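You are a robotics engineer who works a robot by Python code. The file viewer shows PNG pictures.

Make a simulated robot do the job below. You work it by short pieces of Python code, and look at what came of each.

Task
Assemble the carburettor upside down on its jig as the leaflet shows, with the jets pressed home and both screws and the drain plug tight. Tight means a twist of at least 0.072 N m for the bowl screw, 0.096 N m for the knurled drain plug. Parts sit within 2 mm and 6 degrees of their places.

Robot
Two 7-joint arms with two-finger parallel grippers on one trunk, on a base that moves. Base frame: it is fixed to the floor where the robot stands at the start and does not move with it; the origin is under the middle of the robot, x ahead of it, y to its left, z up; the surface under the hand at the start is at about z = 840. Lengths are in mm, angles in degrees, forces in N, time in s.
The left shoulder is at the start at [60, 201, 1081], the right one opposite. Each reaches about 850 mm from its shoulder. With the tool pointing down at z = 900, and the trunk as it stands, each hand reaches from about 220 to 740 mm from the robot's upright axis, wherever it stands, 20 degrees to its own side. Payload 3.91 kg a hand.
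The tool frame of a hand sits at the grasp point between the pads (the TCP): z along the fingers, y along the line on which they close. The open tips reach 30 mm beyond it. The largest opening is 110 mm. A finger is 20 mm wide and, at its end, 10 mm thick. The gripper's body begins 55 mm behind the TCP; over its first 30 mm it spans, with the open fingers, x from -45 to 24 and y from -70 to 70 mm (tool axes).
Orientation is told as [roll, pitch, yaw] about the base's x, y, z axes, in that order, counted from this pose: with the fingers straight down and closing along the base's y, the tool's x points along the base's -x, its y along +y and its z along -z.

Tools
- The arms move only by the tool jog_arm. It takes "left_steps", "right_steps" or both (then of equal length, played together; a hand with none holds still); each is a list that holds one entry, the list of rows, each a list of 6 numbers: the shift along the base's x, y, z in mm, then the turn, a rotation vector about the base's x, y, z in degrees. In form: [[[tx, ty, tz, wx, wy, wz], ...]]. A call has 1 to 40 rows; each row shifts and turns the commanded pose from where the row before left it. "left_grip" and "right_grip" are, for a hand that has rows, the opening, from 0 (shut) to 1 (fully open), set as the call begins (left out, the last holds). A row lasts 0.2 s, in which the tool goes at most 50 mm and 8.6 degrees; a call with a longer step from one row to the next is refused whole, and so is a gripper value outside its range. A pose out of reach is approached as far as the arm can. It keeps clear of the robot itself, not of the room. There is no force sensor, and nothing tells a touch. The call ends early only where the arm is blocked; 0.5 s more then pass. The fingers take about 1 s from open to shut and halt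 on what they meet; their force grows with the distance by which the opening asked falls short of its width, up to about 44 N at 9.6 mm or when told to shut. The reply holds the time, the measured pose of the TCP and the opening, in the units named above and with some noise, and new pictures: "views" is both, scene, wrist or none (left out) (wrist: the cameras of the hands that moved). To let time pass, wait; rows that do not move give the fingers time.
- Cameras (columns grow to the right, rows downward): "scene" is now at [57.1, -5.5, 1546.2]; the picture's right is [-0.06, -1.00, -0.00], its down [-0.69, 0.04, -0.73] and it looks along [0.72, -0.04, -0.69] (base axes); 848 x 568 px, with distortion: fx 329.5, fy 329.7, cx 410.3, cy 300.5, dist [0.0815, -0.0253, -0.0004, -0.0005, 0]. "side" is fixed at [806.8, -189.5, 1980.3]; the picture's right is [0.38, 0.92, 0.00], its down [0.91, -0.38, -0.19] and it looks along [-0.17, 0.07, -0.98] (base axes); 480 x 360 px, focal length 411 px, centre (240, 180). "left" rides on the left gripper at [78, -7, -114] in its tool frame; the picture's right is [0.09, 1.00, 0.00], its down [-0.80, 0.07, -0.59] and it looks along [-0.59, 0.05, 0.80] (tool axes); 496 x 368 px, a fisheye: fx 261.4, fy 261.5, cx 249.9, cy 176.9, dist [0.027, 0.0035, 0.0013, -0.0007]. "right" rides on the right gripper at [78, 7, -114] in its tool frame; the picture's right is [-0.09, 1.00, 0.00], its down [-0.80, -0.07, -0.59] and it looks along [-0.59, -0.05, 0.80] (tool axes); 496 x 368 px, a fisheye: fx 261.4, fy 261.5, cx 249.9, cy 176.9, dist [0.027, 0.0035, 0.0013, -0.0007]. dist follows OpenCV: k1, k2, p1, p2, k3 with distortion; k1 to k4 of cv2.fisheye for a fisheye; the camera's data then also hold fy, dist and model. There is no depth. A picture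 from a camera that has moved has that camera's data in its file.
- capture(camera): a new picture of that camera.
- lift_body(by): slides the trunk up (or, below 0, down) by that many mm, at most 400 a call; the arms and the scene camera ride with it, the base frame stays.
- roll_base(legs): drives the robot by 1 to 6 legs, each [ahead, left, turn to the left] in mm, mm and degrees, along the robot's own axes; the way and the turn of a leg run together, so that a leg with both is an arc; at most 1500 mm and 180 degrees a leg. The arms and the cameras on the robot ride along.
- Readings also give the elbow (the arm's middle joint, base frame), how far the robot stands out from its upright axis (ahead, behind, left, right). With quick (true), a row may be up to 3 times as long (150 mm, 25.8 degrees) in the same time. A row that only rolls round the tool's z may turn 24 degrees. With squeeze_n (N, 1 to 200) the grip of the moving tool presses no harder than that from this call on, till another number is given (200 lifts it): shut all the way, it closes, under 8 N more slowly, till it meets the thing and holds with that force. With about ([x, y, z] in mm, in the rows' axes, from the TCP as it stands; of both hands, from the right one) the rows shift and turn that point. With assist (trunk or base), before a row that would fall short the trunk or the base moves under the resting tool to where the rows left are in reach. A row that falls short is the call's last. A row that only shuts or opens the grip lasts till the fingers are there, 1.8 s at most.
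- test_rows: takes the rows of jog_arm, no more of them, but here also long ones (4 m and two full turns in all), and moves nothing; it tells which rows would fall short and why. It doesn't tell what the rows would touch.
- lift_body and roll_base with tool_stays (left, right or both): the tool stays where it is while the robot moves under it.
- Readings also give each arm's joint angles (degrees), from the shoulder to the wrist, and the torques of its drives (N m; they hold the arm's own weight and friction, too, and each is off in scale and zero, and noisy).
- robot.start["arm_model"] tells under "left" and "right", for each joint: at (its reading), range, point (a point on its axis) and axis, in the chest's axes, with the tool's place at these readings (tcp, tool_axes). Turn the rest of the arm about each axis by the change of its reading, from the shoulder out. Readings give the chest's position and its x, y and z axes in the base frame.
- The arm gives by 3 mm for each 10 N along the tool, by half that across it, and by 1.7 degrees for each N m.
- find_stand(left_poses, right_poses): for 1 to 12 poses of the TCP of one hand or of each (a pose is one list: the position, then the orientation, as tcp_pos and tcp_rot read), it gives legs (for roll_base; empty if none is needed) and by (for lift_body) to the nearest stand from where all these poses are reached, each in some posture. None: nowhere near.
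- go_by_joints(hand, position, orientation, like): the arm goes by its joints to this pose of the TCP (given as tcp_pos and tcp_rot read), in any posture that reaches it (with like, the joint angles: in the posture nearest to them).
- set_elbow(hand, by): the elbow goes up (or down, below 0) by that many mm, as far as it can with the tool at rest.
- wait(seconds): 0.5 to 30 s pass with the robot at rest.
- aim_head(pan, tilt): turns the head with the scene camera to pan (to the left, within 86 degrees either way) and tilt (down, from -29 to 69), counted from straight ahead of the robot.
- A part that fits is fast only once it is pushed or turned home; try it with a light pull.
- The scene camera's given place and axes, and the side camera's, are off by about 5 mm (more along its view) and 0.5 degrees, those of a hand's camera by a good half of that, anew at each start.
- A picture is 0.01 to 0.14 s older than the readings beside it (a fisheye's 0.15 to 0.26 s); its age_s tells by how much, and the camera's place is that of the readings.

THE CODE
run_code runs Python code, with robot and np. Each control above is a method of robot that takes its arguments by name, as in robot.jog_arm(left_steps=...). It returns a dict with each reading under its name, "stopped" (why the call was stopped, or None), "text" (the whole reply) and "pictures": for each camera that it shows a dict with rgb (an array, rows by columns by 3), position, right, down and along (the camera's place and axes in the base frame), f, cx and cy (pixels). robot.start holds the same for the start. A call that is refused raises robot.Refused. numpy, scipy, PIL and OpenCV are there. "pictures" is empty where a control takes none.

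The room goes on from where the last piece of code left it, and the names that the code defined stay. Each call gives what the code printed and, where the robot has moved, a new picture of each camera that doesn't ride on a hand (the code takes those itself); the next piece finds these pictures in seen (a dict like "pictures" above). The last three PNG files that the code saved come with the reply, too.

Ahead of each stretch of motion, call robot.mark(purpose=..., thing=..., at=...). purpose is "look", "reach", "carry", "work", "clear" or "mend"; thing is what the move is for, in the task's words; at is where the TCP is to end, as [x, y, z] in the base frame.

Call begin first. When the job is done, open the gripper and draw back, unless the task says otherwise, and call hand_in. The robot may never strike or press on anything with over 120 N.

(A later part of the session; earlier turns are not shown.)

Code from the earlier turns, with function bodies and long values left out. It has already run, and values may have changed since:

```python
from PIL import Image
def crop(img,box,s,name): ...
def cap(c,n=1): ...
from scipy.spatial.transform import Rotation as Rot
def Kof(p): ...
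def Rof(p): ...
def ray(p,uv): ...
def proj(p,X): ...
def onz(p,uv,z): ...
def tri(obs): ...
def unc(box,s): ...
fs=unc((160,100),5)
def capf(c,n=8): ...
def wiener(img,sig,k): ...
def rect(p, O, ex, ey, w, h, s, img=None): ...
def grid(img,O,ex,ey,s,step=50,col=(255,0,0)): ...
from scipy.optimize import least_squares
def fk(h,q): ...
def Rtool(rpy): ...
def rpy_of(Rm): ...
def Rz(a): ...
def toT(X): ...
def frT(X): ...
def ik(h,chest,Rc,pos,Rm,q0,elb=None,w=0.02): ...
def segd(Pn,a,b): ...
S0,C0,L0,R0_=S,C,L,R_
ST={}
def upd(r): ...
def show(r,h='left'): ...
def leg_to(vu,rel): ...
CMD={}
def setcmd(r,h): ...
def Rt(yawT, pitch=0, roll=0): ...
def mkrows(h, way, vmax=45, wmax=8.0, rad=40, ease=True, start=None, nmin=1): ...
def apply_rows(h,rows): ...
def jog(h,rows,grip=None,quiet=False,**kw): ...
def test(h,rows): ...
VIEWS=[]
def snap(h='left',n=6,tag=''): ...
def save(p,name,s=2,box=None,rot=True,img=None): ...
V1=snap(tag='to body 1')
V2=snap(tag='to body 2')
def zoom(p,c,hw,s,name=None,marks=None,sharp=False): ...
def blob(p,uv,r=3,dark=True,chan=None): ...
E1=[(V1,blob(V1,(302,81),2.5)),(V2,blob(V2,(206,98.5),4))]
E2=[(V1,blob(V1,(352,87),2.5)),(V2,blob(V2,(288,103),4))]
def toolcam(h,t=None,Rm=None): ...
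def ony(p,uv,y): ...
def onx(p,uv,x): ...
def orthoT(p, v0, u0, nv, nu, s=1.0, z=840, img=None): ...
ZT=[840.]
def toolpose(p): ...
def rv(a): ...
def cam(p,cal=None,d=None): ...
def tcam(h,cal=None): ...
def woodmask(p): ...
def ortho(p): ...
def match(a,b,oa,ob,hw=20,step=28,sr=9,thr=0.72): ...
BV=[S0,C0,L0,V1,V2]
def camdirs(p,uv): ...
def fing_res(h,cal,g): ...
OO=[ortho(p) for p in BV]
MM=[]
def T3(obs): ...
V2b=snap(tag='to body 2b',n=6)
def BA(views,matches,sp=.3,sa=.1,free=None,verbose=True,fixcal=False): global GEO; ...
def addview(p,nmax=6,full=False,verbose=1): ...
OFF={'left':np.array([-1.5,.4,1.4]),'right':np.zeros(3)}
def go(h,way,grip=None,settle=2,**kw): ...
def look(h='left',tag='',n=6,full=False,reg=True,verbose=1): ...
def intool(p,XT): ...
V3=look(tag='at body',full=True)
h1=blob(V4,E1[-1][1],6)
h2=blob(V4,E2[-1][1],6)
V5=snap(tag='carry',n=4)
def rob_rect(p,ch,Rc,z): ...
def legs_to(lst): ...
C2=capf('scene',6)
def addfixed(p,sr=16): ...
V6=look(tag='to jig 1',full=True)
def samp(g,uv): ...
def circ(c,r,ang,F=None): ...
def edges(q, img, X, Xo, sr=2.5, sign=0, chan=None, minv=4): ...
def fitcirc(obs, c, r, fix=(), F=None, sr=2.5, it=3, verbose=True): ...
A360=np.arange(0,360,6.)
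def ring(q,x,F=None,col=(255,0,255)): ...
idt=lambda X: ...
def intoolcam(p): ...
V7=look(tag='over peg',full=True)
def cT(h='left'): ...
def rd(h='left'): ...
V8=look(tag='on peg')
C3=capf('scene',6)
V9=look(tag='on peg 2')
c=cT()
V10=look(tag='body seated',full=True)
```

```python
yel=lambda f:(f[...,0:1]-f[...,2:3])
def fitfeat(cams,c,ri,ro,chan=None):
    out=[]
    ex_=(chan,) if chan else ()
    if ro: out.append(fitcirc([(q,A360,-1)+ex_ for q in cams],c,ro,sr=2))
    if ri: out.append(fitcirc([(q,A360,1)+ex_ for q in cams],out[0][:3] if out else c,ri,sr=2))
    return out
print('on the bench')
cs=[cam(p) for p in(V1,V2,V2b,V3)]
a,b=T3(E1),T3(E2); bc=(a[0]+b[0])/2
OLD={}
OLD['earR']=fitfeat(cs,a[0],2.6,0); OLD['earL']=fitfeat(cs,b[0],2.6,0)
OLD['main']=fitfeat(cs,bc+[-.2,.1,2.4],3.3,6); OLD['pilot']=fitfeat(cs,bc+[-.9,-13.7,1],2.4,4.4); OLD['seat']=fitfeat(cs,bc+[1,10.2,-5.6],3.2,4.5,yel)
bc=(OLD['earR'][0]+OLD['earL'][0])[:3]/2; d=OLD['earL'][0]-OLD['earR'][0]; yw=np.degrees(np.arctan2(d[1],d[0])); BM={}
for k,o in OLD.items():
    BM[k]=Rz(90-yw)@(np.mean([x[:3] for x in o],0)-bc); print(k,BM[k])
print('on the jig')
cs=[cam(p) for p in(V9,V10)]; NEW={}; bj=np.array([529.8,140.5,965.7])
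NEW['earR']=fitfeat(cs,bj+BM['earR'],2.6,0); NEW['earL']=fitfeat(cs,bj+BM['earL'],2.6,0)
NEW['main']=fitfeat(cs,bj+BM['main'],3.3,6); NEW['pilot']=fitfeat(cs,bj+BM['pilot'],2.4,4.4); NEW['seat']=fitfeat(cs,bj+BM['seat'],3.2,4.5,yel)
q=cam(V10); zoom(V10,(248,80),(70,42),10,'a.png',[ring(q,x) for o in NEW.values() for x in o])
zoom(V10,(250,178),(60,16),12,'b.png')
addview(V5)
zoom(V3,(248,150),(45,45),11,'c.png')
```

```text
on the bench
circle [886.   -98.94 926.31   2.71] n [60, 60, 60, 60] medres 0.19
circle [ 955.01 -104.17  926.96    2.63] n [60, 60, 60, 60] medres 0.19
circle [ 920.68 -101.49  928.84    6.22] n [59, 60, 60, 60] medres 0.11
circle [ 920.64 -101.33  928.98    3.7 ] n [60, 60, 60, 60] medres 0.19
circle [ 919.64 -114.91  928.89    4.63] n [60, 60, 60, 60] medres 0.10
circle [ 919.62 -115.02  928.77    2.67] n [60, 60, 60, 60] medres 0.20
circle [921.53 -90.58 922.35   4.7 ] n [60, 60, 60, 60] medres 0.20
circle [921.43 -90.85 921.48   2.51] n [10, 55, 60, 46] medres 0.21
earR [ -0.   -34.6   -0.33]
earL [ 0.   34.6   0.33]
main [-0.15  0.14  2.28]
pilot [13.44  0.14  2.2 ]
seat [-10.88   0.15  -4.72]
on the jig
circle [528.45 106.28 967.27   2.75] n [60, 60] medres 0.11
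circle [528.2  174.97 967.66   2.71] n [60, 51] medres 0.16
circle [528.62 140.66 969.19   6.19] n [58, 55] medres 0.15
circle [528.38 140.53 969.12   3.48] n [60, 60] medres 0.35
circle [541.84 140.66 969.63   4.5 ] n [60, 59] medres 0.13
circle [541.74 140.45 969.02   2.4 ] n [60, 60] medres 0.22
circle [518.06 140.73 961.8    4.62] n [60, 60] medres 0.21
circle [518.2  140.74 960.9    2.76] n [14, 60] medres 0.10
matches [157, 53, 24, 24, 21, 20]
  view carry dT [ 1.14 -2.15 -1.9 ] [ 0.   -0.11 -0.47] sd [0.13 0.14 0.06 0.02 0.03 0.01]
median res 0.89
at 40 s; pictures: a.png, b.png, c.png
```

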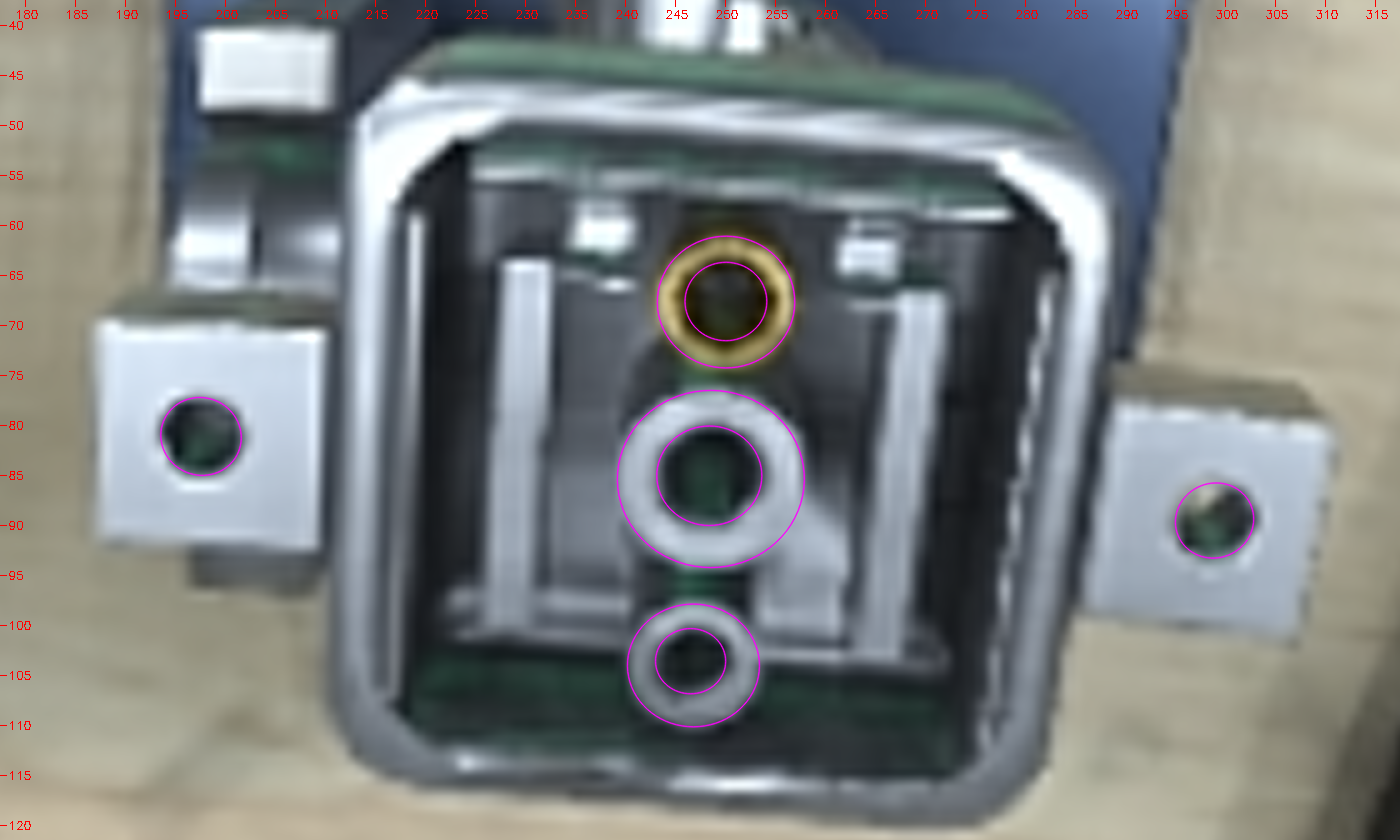

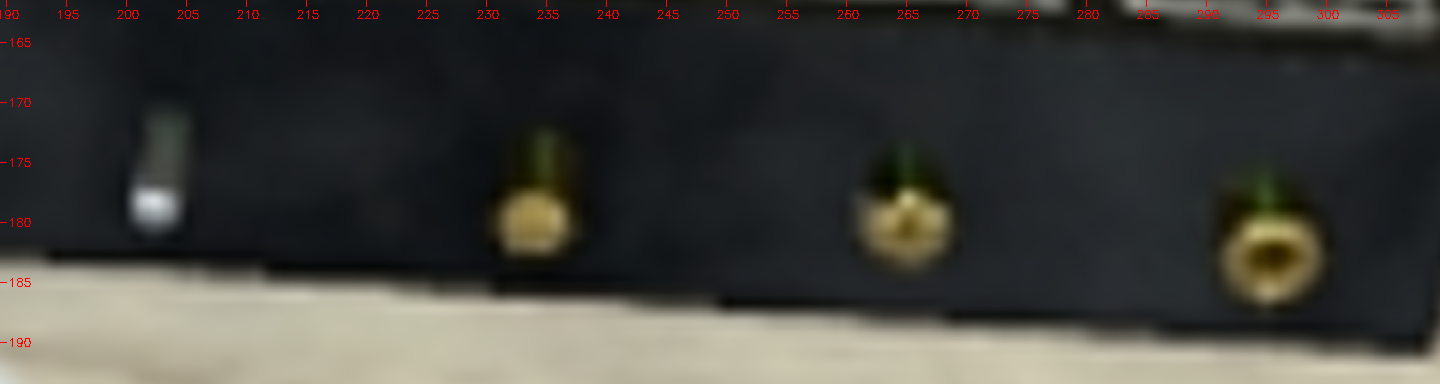

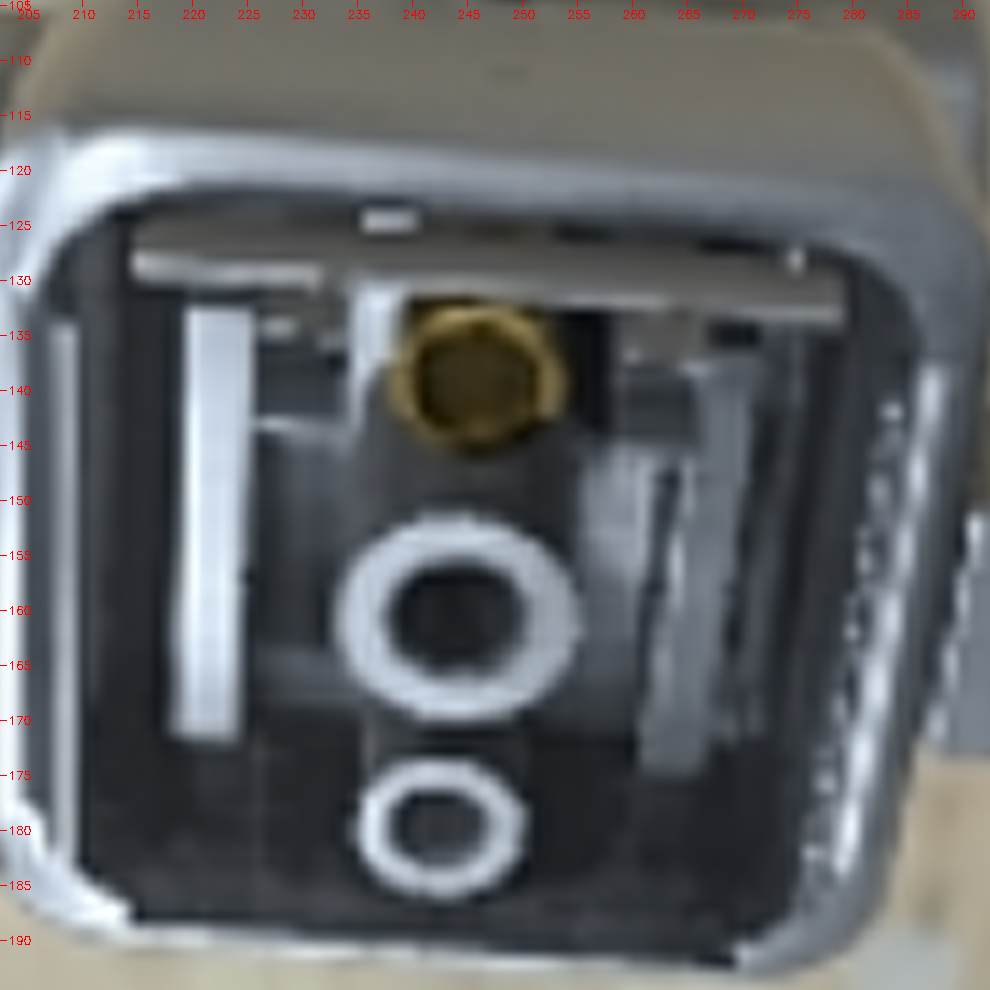

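```python
V5['loose']=8; BA(BV,MM,verbose=False)
br=lambda f:(f[...,0]+f[...,1])/2
def lblob(p,uv,r): return blob(p,uv,r,dark=False,chan=br)
RK={'holder':[(V7,(291.9,208.5)),(V10,(295.4,182.9)),(S0,lblob(S0,fs(661,493),2.5))],
'main':[(V7,(262.3,206.1)),(V10,(264.9,180.2)),(S0,lblob(S0,fs(588,500),2.5)),(V5,lblob(V5,(246.3,2.5),4))],
'pilot':[(V7,(231.9,206.0)),(V10,(233.9,180)),(S0,lblob(S0,fs(516,507),2.5)),(V5,lblob(V5,(214,16.5),4.5))],
'valve':[(V7,(201,205)),(V10,(202.3,178.6)),(S0,lblob(S0,fs(443,514),2.5)),(V5,lblob(V5,(183,33.5),3))],
'screwA':[(V7,(169,198.3)),(V10,(169.6,172.5)),(S0,lblob(S0,fs(360,522),2.5)),(V5,(154,51.7))],
'screwB':[(V6,(149.5,136)),(S0,lblob(S0,fs(287,530),2.5)),(V5,(130,67.5)),(V1,(146.5,3.7))],
'plug':[(V6,(119.3,136.5)),(S0,lblob(S0,fs(205,537),4)),(V5,lblob(V5,(104.5,86),8)),(V1,lblob(V1,(149.5,34.3),8))]}
RP={}
for k,o in RK.items(): X=T3(o); RP[k]=X[0]; print(k,*X)
OFF['left']=np.array([-.5,-.1,1.1])
j=RP['holder']
robot.mark(purpose='reach',thing='jet holder',at=frT(j+[0,0,24]).tolist())
r=go('left',[([j[0]-15,j[1]-8,1005],None),(j+[0,0,52]-OFF['left'],Rt(0))],grip=22,rad=50)
V11=look(tag='over holder',full=True); save(V11,'a.png'); zoom(V11,(245,125),(70,45),10,'b.png')
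```

```text
holder [678.49 215.52 872.56] [ 0.16 -0.1   0.11  0.12 -0.14  0.04]
main [678.75 175.49 871.05] [-0.06 -0.04  0.14  0.15 -0.08  0.27 -0.16 -0.65]
pilot [678.49 135.76 875.2 ] [ 0.06  0.1   0.17 -0.04 -0.1   0.14 -0.14 -0.25]
valve [678.79  95.65 876.96] [ 0.05 -0.07  0.09  0.12 -0.04  0.1  -0.17 -0.16]
screwA [678.71  50.99 869.35] [-0.04  0.02 -0.03  0.21 -0.08  0.31 -0.16 -0.84]
screwB [678.74  10.78 869.4 ] [-0.07  0.05 -0.04 -0.02 -0.63 -0.34  0.63 -0.47]
plug [678.94 -34.21 874.15] [ 0.2   0.02 -0.15  0.13 -0.24 -0.1  -0.04 -0.21]
left t 42.1 T [679.87 214.89 925.5 ] meas-cmd [ 0.88 -0.73  2.04] [-0.3 -0.1 -0. ] w 22.2 q [-0.4, 41.7, -27.1, 98.1, -1.6, 36.4, 15.1] elb [ 497.  267. 1381.]
matches [10, 11, 21, 53, 6, 6]
CAL left [ 2.59  2.4   1.14 -0.28  0.27 -0.01] sd [0.23 0.17 0.49 0.03 0.04 0.05] fing 0.58
GEO [  9.7   29.91   0.09  24.34 -63.84  44.56  24.47] ZT 837.05 +- 0.51
  view over holder dT [-0.38  0.23 -0.3 ] [0.07 0.03 0.01] sd [0.15 0.17 0.14 0.04 0.05 0.03]
median res 0.52
tool T [679.09 214.69 924.5 ] (read [679.47 214.46 924.8 ] ) off [ 0.1  -0.93  1.05] rot off [-0.23  0.07  0.03]
at 42 s; pictures: scene, side, a.png, b.png
```

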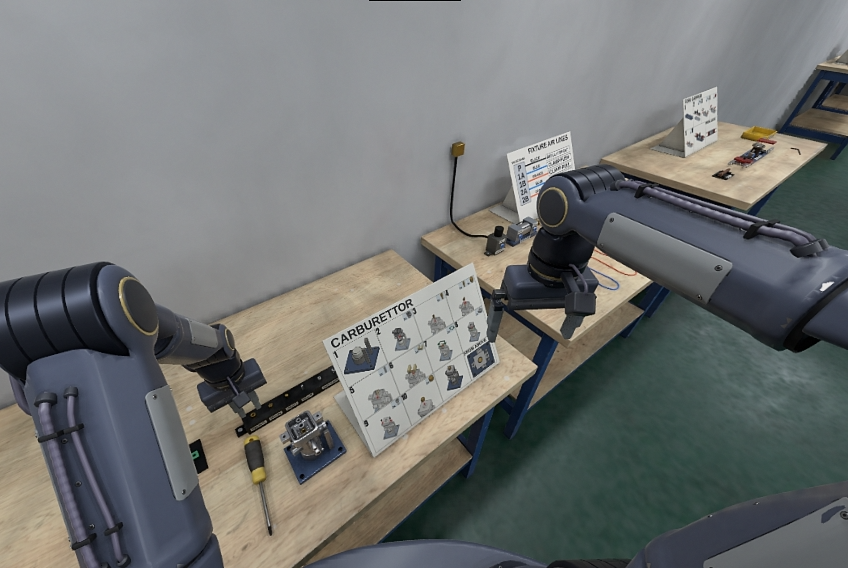

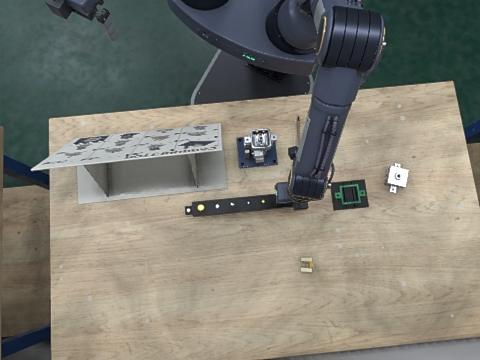

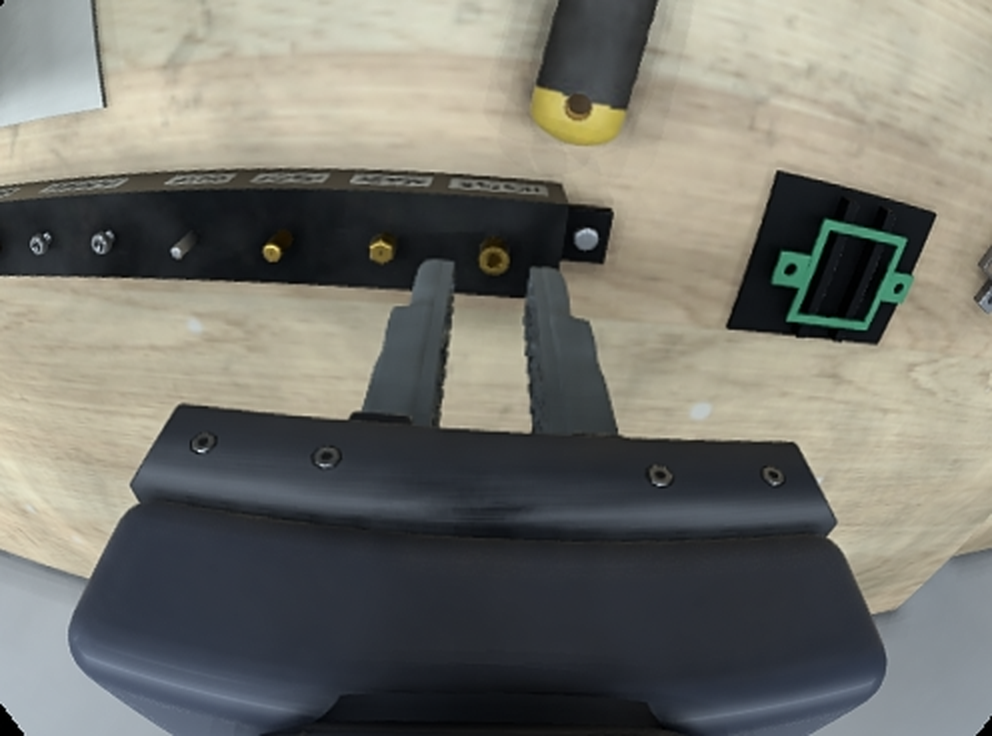

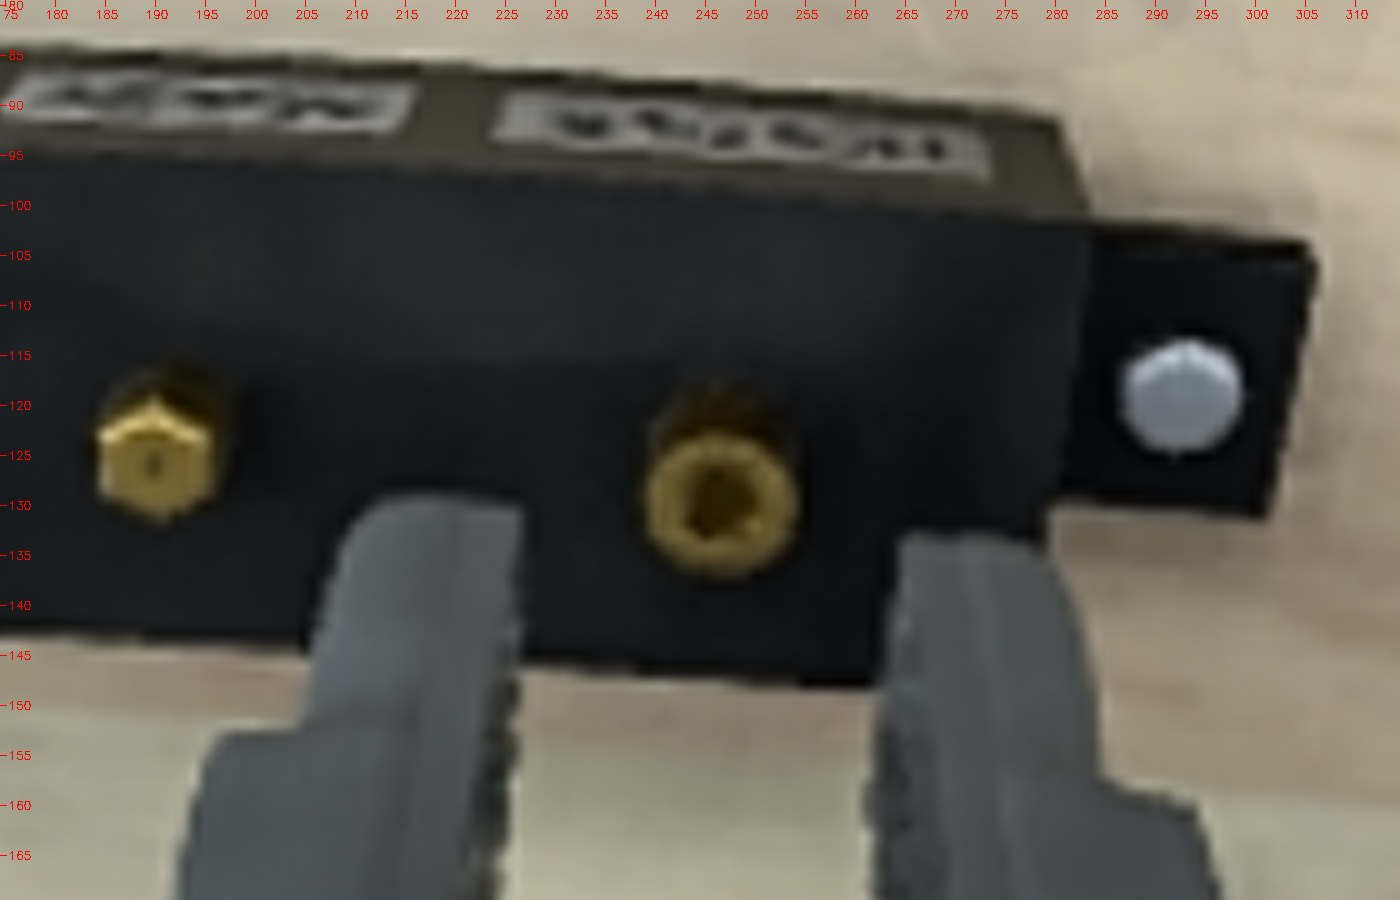

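```python
def gam(p,g=0.55):
    q=dict(p); q['f32']=255*(np.clip(p['f32'],0,255)/255)**g; return q
V11b=snap(n=16); V11['f32']=V11b['f32']; VIEWS.pop()
cs=[cam(p) for p in(V7,V10,V11)]
RK['holder'].append((V11,(246.6,129.9))); RK['main'].append((V11,(190,125.7))); RK['pilot'].append((V11,(135.5,126))); RK['valve'].append((V11,(88,126)))
for k,o in RK.items(): X=T3(o); RP[k]=X[0]; print(k,*X)
hh=fitcirc([(cs[2],A360,-1,yel)],RP['holder'],5.3,fix='z',sr=2); hi=fitcirc([(cs[2],A360,1,yel)],RP['holder'],2.7,fix='z',sr=2)
q=cs[2]
for z in(858,860,862,864): print(z,toT(onz(q,[(283.3,101.2),(220,97),(240,146.6)],z)).ravel(), toT(onz(cam(V10),[(309,190.8),(250,187),(250,160)],z)).ravel(),toT(onz(cam(V7),[(305.5,214),(250,211.2)],z)).ravel())
print('front foot',toT(onz(q,[(280,91.2),(220,86.3)],ZT[0])))
zoom(gam(V11),(218,125),(45,18),15,'a.png',[ring(q,hh),ring(q,np.r_[hh[:2],862,hh[3]],col=(0,255,255))])
zoom(gam(V11),(80,122),(75,22),9.5,'b.png')
```

```text
holder [678.69 215.51 872.52] [ 0.16 -0.08  0.12  0.14 -0.11  0.06 -0.11 -0.13]
main [678.92 175.43 871.11] [-0.08  0.02  0.11  0.2  -0.07  0.27 -0.13 -0.62  0.03 -0.27]
pilot [678.7  135.71 875.35] [ 0.03  0.24  0.13  0.09 -0.09  0.15 -0.11 -0.19  0.08 -0.63]
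valve [679.01  95.64 876.94] [ 0.06 -0.    0.09  0.18 -0.01  0.13 -0.08 -0.1  -0.18 -0.45]
screwA [678.81  50.95 869.32] [-0.06  0.03 -0.04  0.21 -0.07  0.31 -0.15 -0.84]
screwB [678.83  10.74 869.35] [-0.08  0.05 -0.03 -0.02 -0.62 -0.34  0.63 -0.47]
plug [679.01 -34.25 874.1 ] [ 0.19  0.02 -0.15  0.13 -0.23 -0.1  -0.04 -0.2 ]
circle [678.71 215.49 872.52   5.28] n [60] medres 0.10
circle [678.6  215.37 872.52   2.55] n [60] medres 0.20
858 [660.13 240.44 858.   661.04 194.87 858.   700.81 212.09 858.  ] [701.59 242.06 858.   701.77 158.21 858.   658.01 154.17 858.  ] [701.68 242.12 858.   702.1  161.49 858.  ]
860 [659.45 240.1  860.   660.35 195.05 860.   699.68 212.07 860.  ] [700.01 241.3  860.   700.19 158.05 860.   656.73 154.04 860.  ] [699.77 241.33 860.   700.18 161.3  860.  ]
862 [658.77 239.77 862.   659.66 195.22 862.   698.54 212.05 862.  ] [698.43 240.55 862.   698.6  157.9  862.   655.46 153.91 862.  ] [697.85 240.53 862.   698.26 161.11 862.  ]
864 [658.09 239.43 864.   658.97 195.39 864.   697.41 212.04 864.  ] [696.85 239.79 864.   697.02 157.74 864.   654.19 153.78 864.  ] [695.94 239.74 864.   696.35 160.92 864.  ]
front foot [[659.14 240.1  837.05]
 [659.3  192.68 837.05]]
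at 42 s; pictures: a.png, b.png
```

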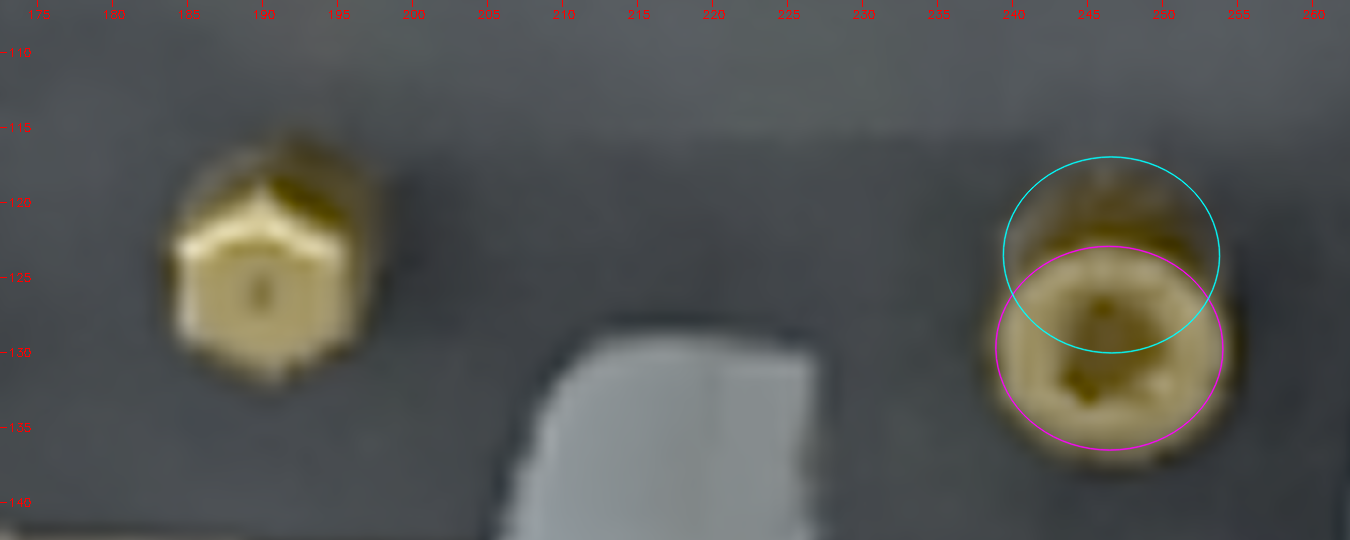

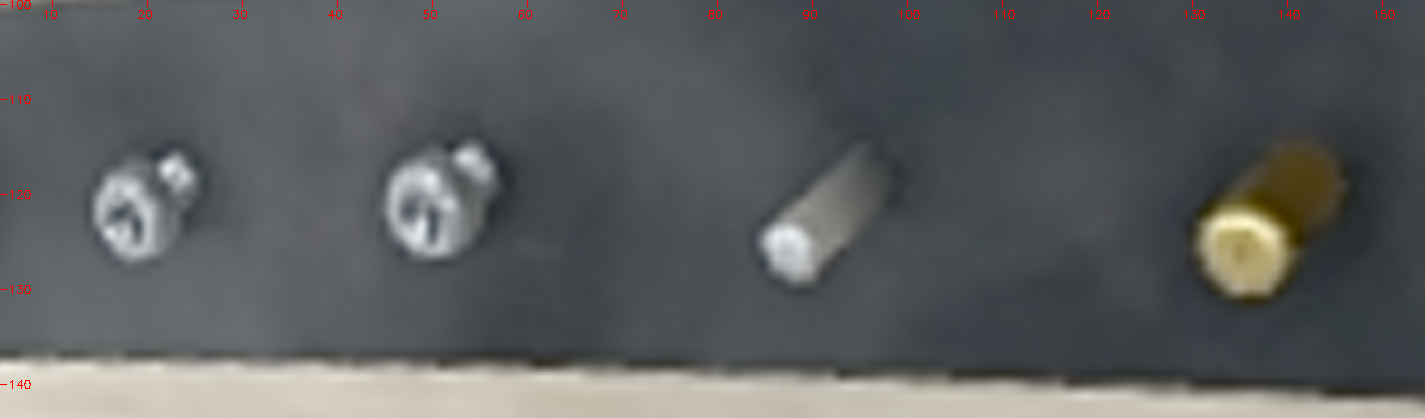

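```python
tc=tcam('left'); print(proj(tc,[[9.7,-11.2,29.9],[9.7,11.2,29.9]]))
def offnow(p):
    t,Rw=cam(p)['T']; OFF[p['h']]=toT(t-p['cmd'][0]); return OFF[p['h']]
offnow(V11)
tg=np.r_[hh[:2],895.6]
r=go('left',[(tg+[0,0,20]-OFF['left'],None),(tg-OFF['left'],None)],vmax=12,rad=5)
V12=look(tag='at holder',n=10)
q=cam(V12); x=fitcirc([(q,A360,-1,yel)],hh[:3],5.3,fix='z',sr=2); x2=fitcirc([(q,A360,-1,yel),(cam(V11),A360,-1,yel),(cam(V10),A360,-1,yel)],hh[:3],5.3,sr=2)
print('in tool',intool(V12,x[:3]))
zoom(gam(V12,.7),(245,140),(45,30),14,'a.png',[ring(q,x)])
```

```text
[[227.45 130.37]
 [264.2  133.15]]
left t 43.5 T [680.28 216.27 895.8 ] meas-cmd [ 1.67 -0.15  1.25] [-0.3 -0.1 -0. ] w 22.2 q [1.8, 45.4, -26.0, 97.8, -0.8, 32.7, 14.4] elb [ 511.  263. 1364.]
matches [40, 8, 16, 35, 7, 4]
  view at holder dT [ 0.33  0.53 -0.84] [0.01 0.04 0.06] sd [0.04 0.06 0.05 0.01 0.02 0.01]
median res 0.42
tool T [678.77 215.72 895.21] (read [678.43 215.2  896.05] ) off [ 0.15 -0.7   0.66] rot off [-0.26 -0.02  0.09]
circle [678.76 215.52 872.52   5.35] n [60] medres 0.16
circle [679.04 215.54 871.96   5.35] n [60, 60, 60] medres 0.18
in tool [ 0.02 -0.1  22.68]
at 44 s; pictures: scene, side, a.png
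```

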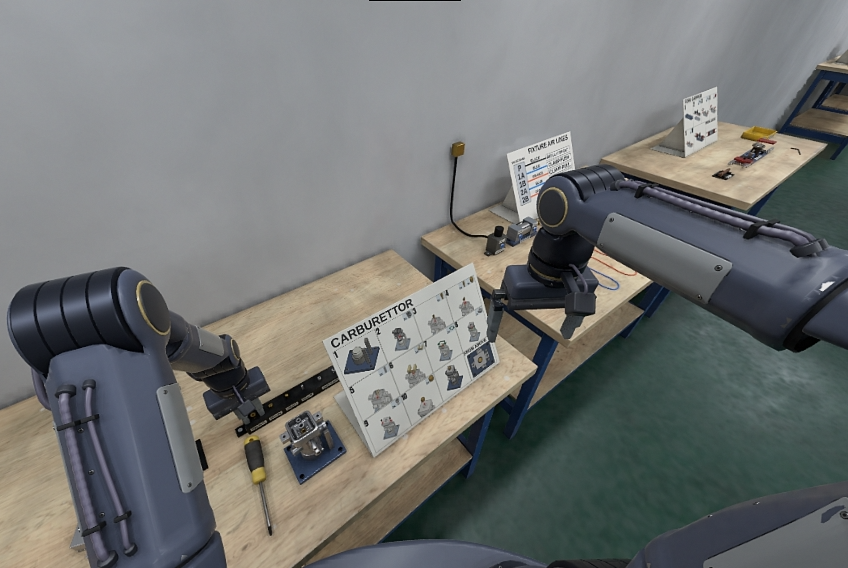

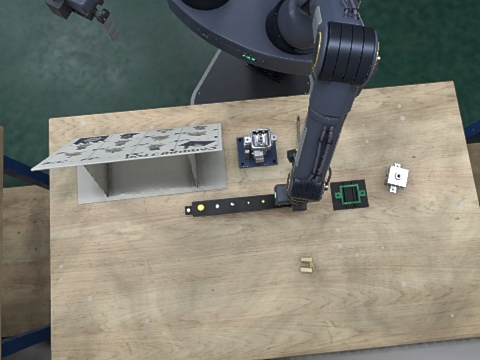

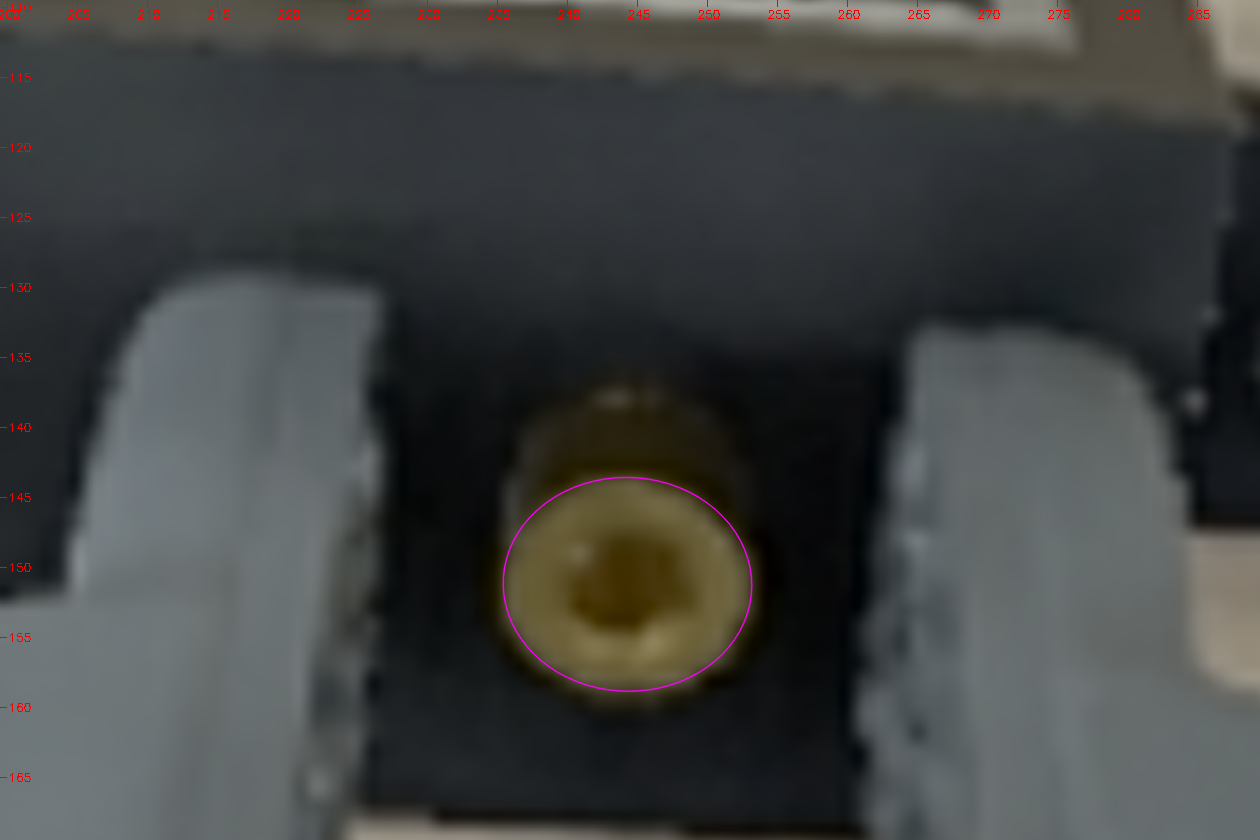

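```python
r=jog('left',np.zeros((1,6)),grip=0)
G1=snap(tag='holder gripped',n=6)
robot.mark(purpose='carry',thing='jet holder',at=frT([529,140.6,1002]).tolist())
c=cT()
r=go('left',[(c+[0,0,30],None)],vmax=10,settle=0); rd()
r=go('left',[(c+[0,0,75],None),([600,175,1040],None),([560,141,1040],None)],vmax=40,rad=50)
V13=look(tag='holder to body',n=10); save(V13,'a.png')
Image.fromarray(np.hstack([zoom(gam(G1,.7),(245,137),(22,30),14),zoom(gam(V13,.7),(245,137),(22,30),14)])).save('b.png')
```

```text
left t 44.3 T [680.38 216.62 896.2 ] meas-cmd [1.77 0.19 1.65] [-0.3 -0.1 -0. ] w 9.3 q [1.8, 45.4, -26.0, 97.8, -0.8, 32.8, 14.4] elb [ 513.  259. 1363.]
left t 45.7 T [679.58 216.16 926.8 ] meas-cmd [ 0.97 -0.26  2.25] [-0.3  0.  -0. ] w 9.1 q [-0.4, 41.4, -27.2, 98.3, -1.7, 36.6, 15.0] elb [ 497.  267. 1385.]
   read T [679.06 216.99 927.08] off [0.45 0.57 2.53] rot off [-0.25 -0.01  0.07] torq [-4.85, -12.98, 0.58, -4.13, 0.06, 0.12, -0.13]
left t 47.6 T [ 559.13  140.4  1041.6 ] meas-cmd [-0.87 -0.6   1.6 ] [ 0.  -0.1  0.1] w 9.1 q [-32.2, 23.8, -34.7, 113.2, -9.4, 47.0, 39.6] elb [ 382.  288. 1457.]
matches [60, 63, 51, 41, 41, 80]
  view holder to body dT [ 0.8   0.06 -2.68] [-0.01 -0.06 -0.01] sd [0.08 0.08 0.07 0.01 0.02 0.01]
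median res 0.48
tool T [ 559.57  141.21 1040.4 ] (read [ 558.77  141.14 1043.08] ) off [-0.43  0.21  0.4 ] rot off [-0.01 -0.27  0.07]
at 48 s; pictures: scene, side, a.png, b.png
```

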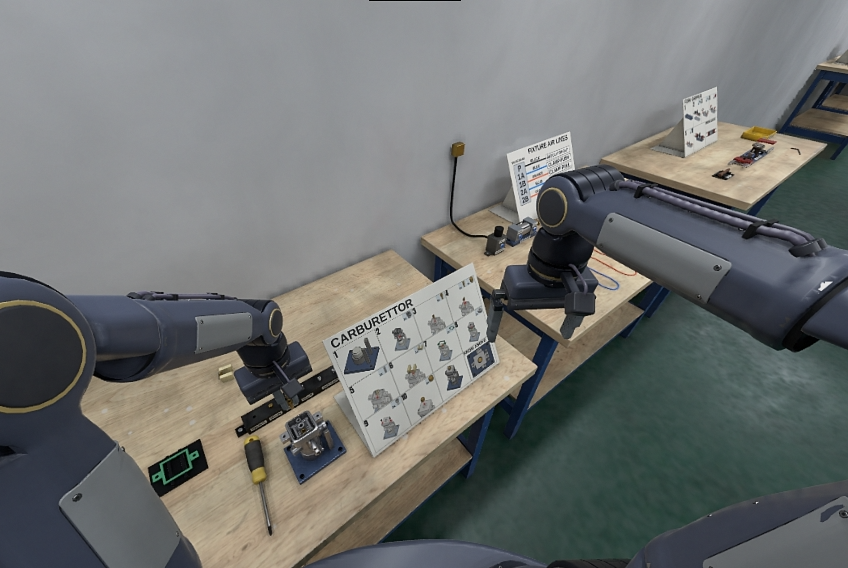

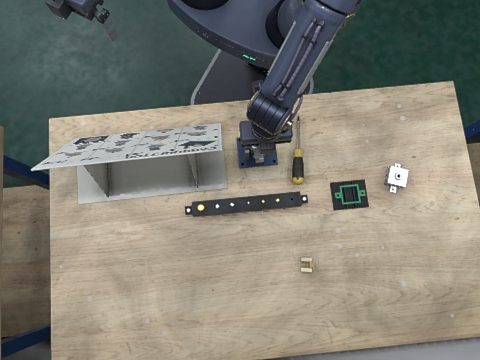

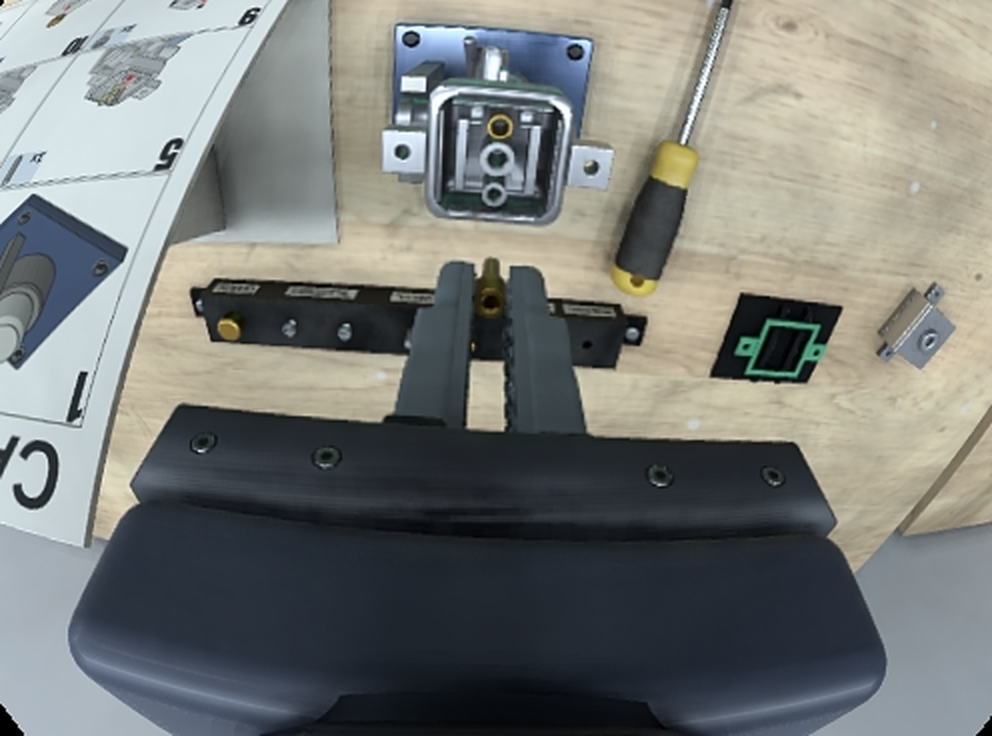

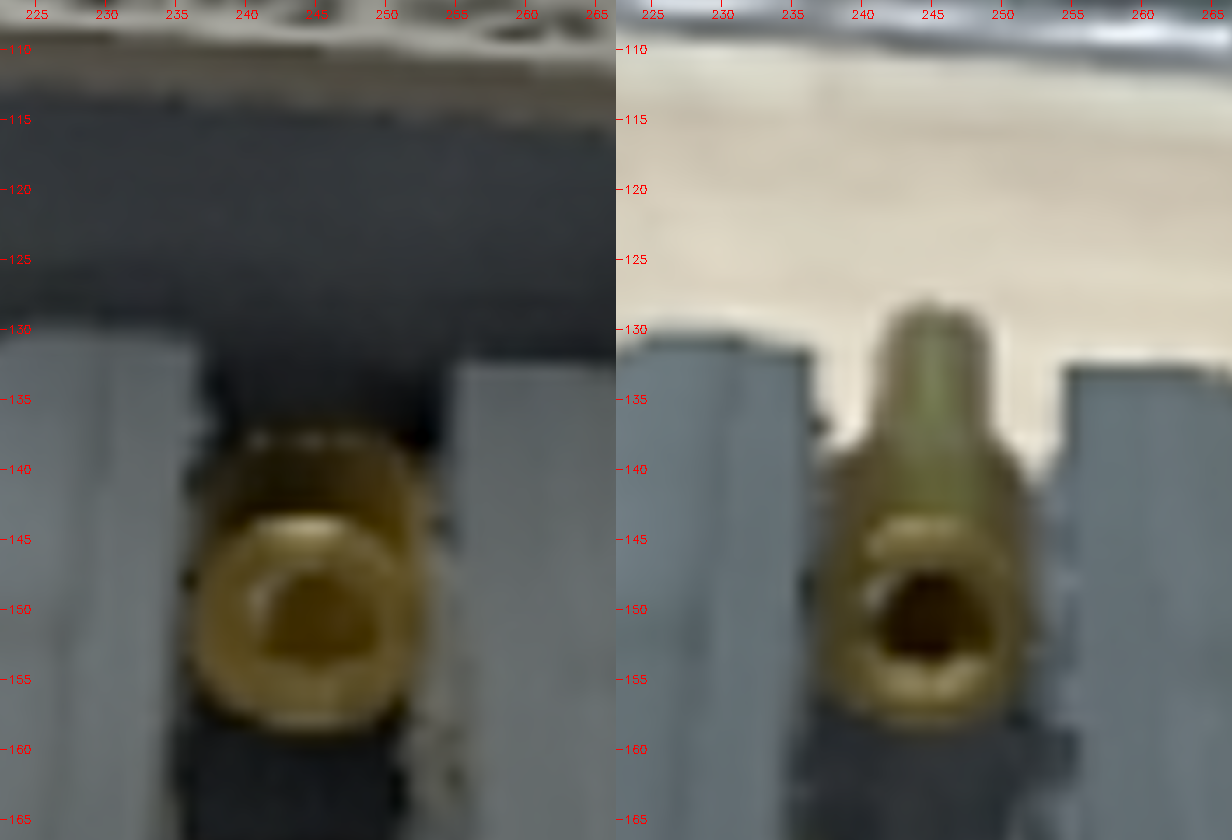

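```python
tc=tcam('left')
print('tip',onx(tc,(245.2,128.3),2.6),'head bottom',onx(tc,(244.8,137.2),5.2), 'stem sides',onx(tc,(240.7,136),0),onx(tc,(249.4,136.6),0))
def bodyfit(views,keys=('earR','earL','main','pilot','seat'),x0=None,fixz=None,verbose=True):
    # rigid fit (v,u,z,yaw) of the body's circles to edges in the views
    FE={'earR':([0,-34.55,0],[(2.7,1,None)]),'earL':([0,34.55,0],[(2.7,1,None)]),'main':([0,0,2.2],[(6.2,-1,None)]),'pilot':([13.5,0,2.2],[(4.55,-1,None)]),'seat':([-10.8,0,-4.6],[(4.65,-1,yel)])}
    x=np.array(BJ if x0 is None else x0,float); cs=[cam(p) for p in views]; ang=np.arange(0,360,8.)
    def ctr(x,k): return x[:3]+Rz(x[3])@FE[k][0]
    for it in range(3):
        E=[]
        for q in cs:
            for k in keys:
                for r_,sg,ch in FE[k][1]:
                    uv,ok,n=edges(q,q['f32'],circ(ctr(x,k),r_,ang),circ(ctr(x,k),r_+.2,ang),2 if it==0 else 1.3,sg,ch,minv=10); E.append((q,k,r_,ang[ok],uv,n))
        def res(y):
            xx=y[:4].copy()
            if fixz: xx[2]=fixz
            return np.concatenate([((uv-proj(q,circ(ctr(xx,k),r_+y[4+keys.index(k)],a)))*n).sum(1) for q,k,r_,a,uv,n in E if len(a)]+[y[4:]*.5,[(y[3]-x[3])*.01,(y[2]-x[2])*.01]])
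        s=least_squares(res,np.r_[x,np.zeros(len(keys))],loss='soft_l1',f_scale=.2); x=s.x[:4].copy()
        if fixz: x[2]=fixz
    if verbose: print('body',x,'dr',s.x[4:],'medres %.2f'%np.median(np.abs(s.fun)))
    return x
BJ=np.array([529.,140.6,966.2,.2])
for vs in([V9],[V10],[V13],[V10,V13]): bodyfit(vs)
BJ=bodyfit([V10,V13],fixz=965.9)
offnow(V13)
r=go('left',[([BJ[0]+3,BJ[1],1030],None),(np.array([BJ[0],BJ[1],968.1+52+3.5])-OFF['left'],None)],vmax=15,rad=10)
V14=look(tag='holder over tower',n=10)
bodyfit([V14],('earR','earL','seat')); bodyfit([V14,V10,V13],('earR','earL','seat'))
zoom(gam(V14,.8),(245,130),(30,30),16,'a.png'); save(V14,'b.png')
```

```text
tip [ 2.6  -0.03 49.46] head bottom [ 5.2  -0.31 31.21] stem sides [ 0.   -2.76 42.49] [ 0.    3.06 42.57]
body [528.96 140.66 966.62  -0.02] dr [ 0.02  0.    0.04 -0.02 -0.17] medres 0.13
body [528.9  140.75 966.21   0.11] dr [ 0.15  0.07  0.03 -0.02  0.08] medres 0.14
body [528.87 140.76 965.75  -0.06] dr [ 0.16  0.16  0.05 -0.03  0.14] medres 0.12
body [528.87 140.75 966.04   0.05] dr [ 0.14  0.12  0.02 -0.02  0.1 ] medres 0.15
body [528.91 140.76 965.9    0.04] dr [ 0.15  0.12  0.03 -0.02  0.11] medres 0.15
left t 48.7 T [ 529.45  139.95 1025.8 ] meas-cmd [ 0.12 -0.6   2.6 ] [ 0.  -0.1  0.1] w 9.1 q [-35.0, 23.8, -34.7, 119.2, -10.2, 42.0, 43.6] elb [ 376.  284. 1462.]
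matches [56, 46, 46, 54, 52, 48, 59]
  view holder over tower dT [ 1.17  1.37 -0.14] [ 0.05 -0.16  0.07] sd [0.09 0.08 0.14 0.02 0.02 0.01]
median res 0.43
tool T [ 529.14  140.11 1024.5 ] (read [ 527.97  138.74 1024.64] ) off [-0.2  -0.44  1.3 ] rot off [ 0.   -0.27  0.06]
body [528.81 140.84 965.68   0.01] dr [ 0.05  0.07 -0.  ] medres 0.12
body [528.89 140.78 965.69   0.06] dr [0.12 0.12 0.07] medres 0.16
at 49 s; pictures: scene, side, a.png, b.png
```

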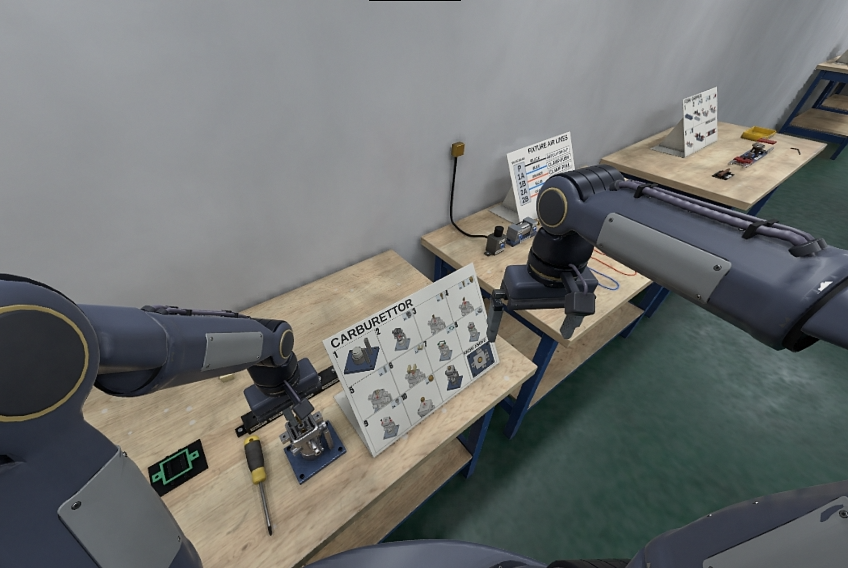

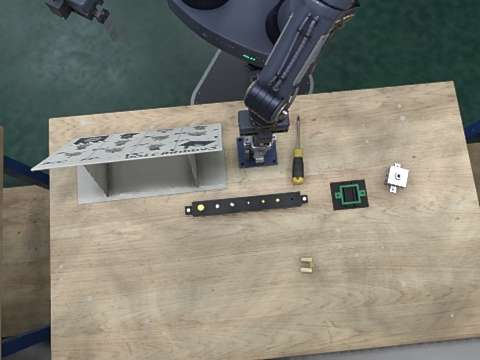

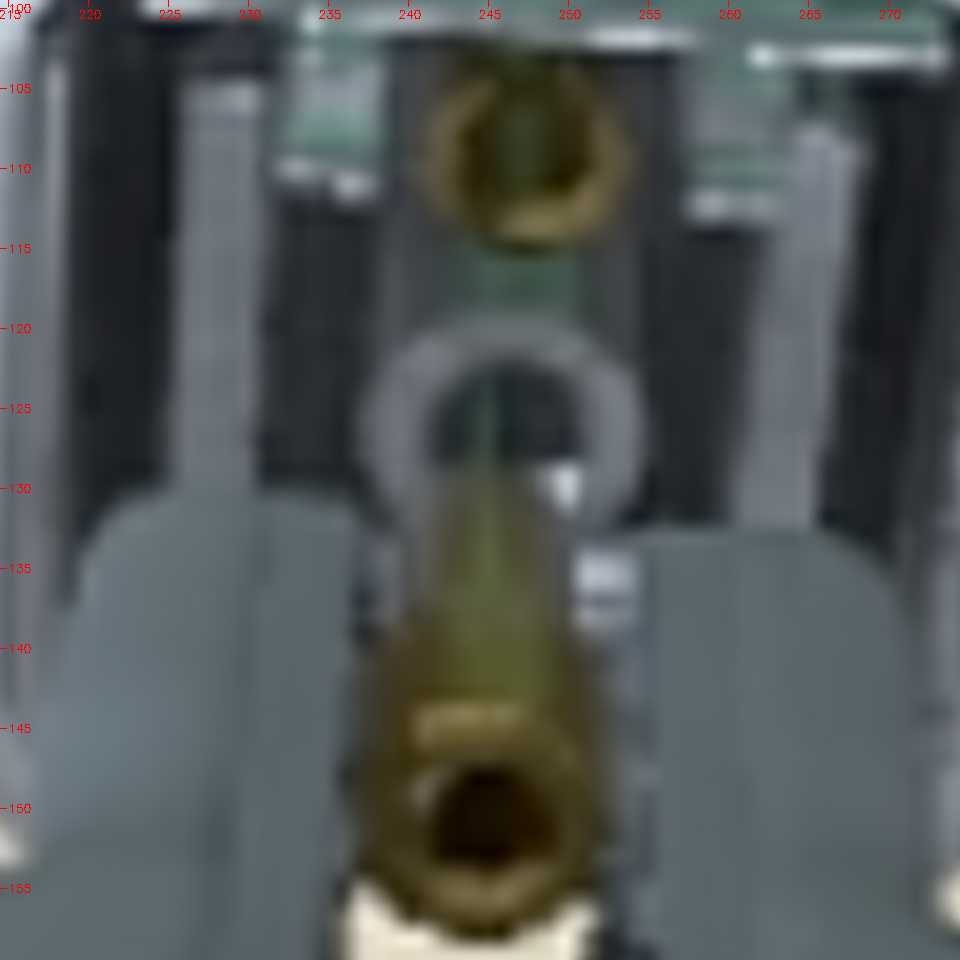

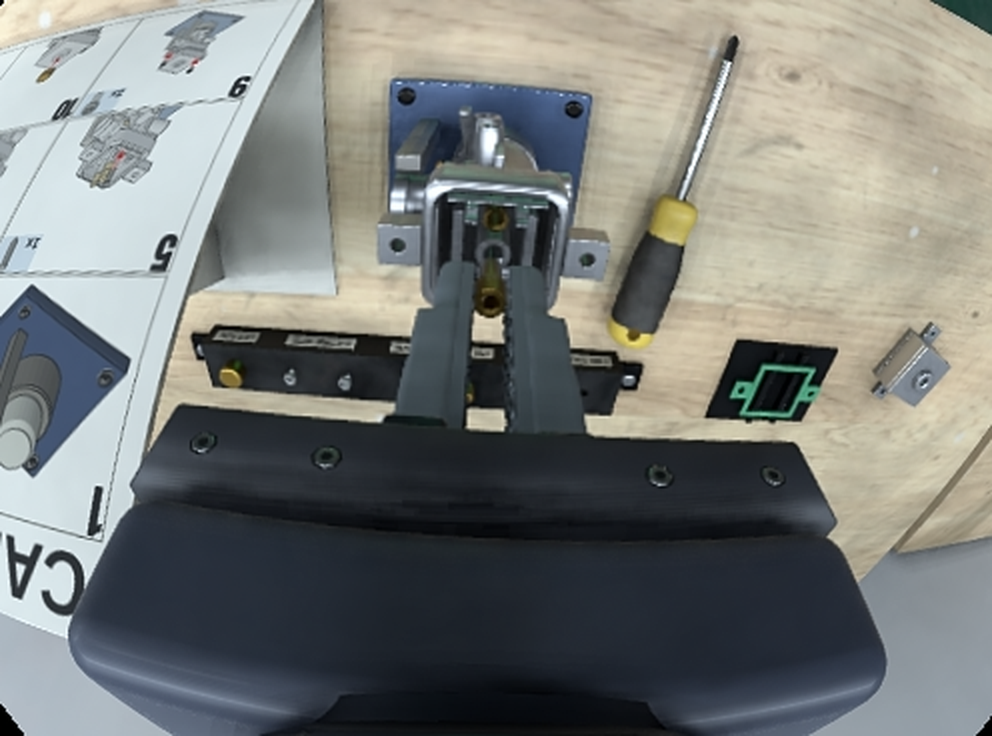

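```python
BJ=np.array([528.88,140.78,965.75,.04])
def ptT(p,xt):
    t,Rw=cam(p)['T']; return toT(t+Rw@np.array(xt,float))
def quick(h='left',tag='',n=4):
    # registered picture that is not kept for the map
    p=snap(h,n,tag); o=ortho(p); ov=[((o['m']&x['m'])/np.maximum(np.maximum(o['res'],x['res']),1)**2).sum() for x in OO]
    ms=[m for m in (match(p,BV[k],o,OO[k]) for k in np.argsort(ov)[::-1][:3]) if m]
    p['loose']=3; BA([p],ms,free=[p],fixcal=True,verbose=False)
    t,Rw=cam(p)['T']; print('  tool T',toT(t),'off',toT(t-CMD[h][0]),'rot off',toT(np.degrees(Rot.from_matrix(Rw@CMD[h][1].T).as_rotvec())),'n',sum(len(m['ua']) for m in ms),'torq',ST[h+'_joint torques'])
    return p
tip=[0,.1,49.5]
e=np.r_[BJ[:2],0]-ptT(V14,tip); e[2]=0; print(e)
c=cT()+e
r=go('left',[(c+[0,0,-3],None),(c+[0,0,-6],None)],vmax=3,rad=1,ease=False)
Q=quick(); print('tip',ptT(Q,tip))
zoom(gam(Q,.8),(245,135),(25,25),16,'a.png')
```

```text
[-0.49  0.57  0.  ]
left t 49.8 T [ 528.81  140.69 1019.  ] meas-cmd [-0.04 -0.42  1.8 ] [ 0.  -0.1  0.1] w 9.1 q [-34.5, 24.5, -34.5, 119.8, -10.0, 40.7, 43.3] elb [ 377.  283. 1458.]
  tool T [ 528.34  140.44 1017.89] off [-0.51 -0.68  0.69] rot off [-0.06 -0.17  0.06] n 161 torq [-3.8, -6.85, 0.93, -4.15, 0.03, 0.02, -0.1]
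tip [528.49 140.48 968.39]
at 50 s; pictures: scene, side, a.png
```

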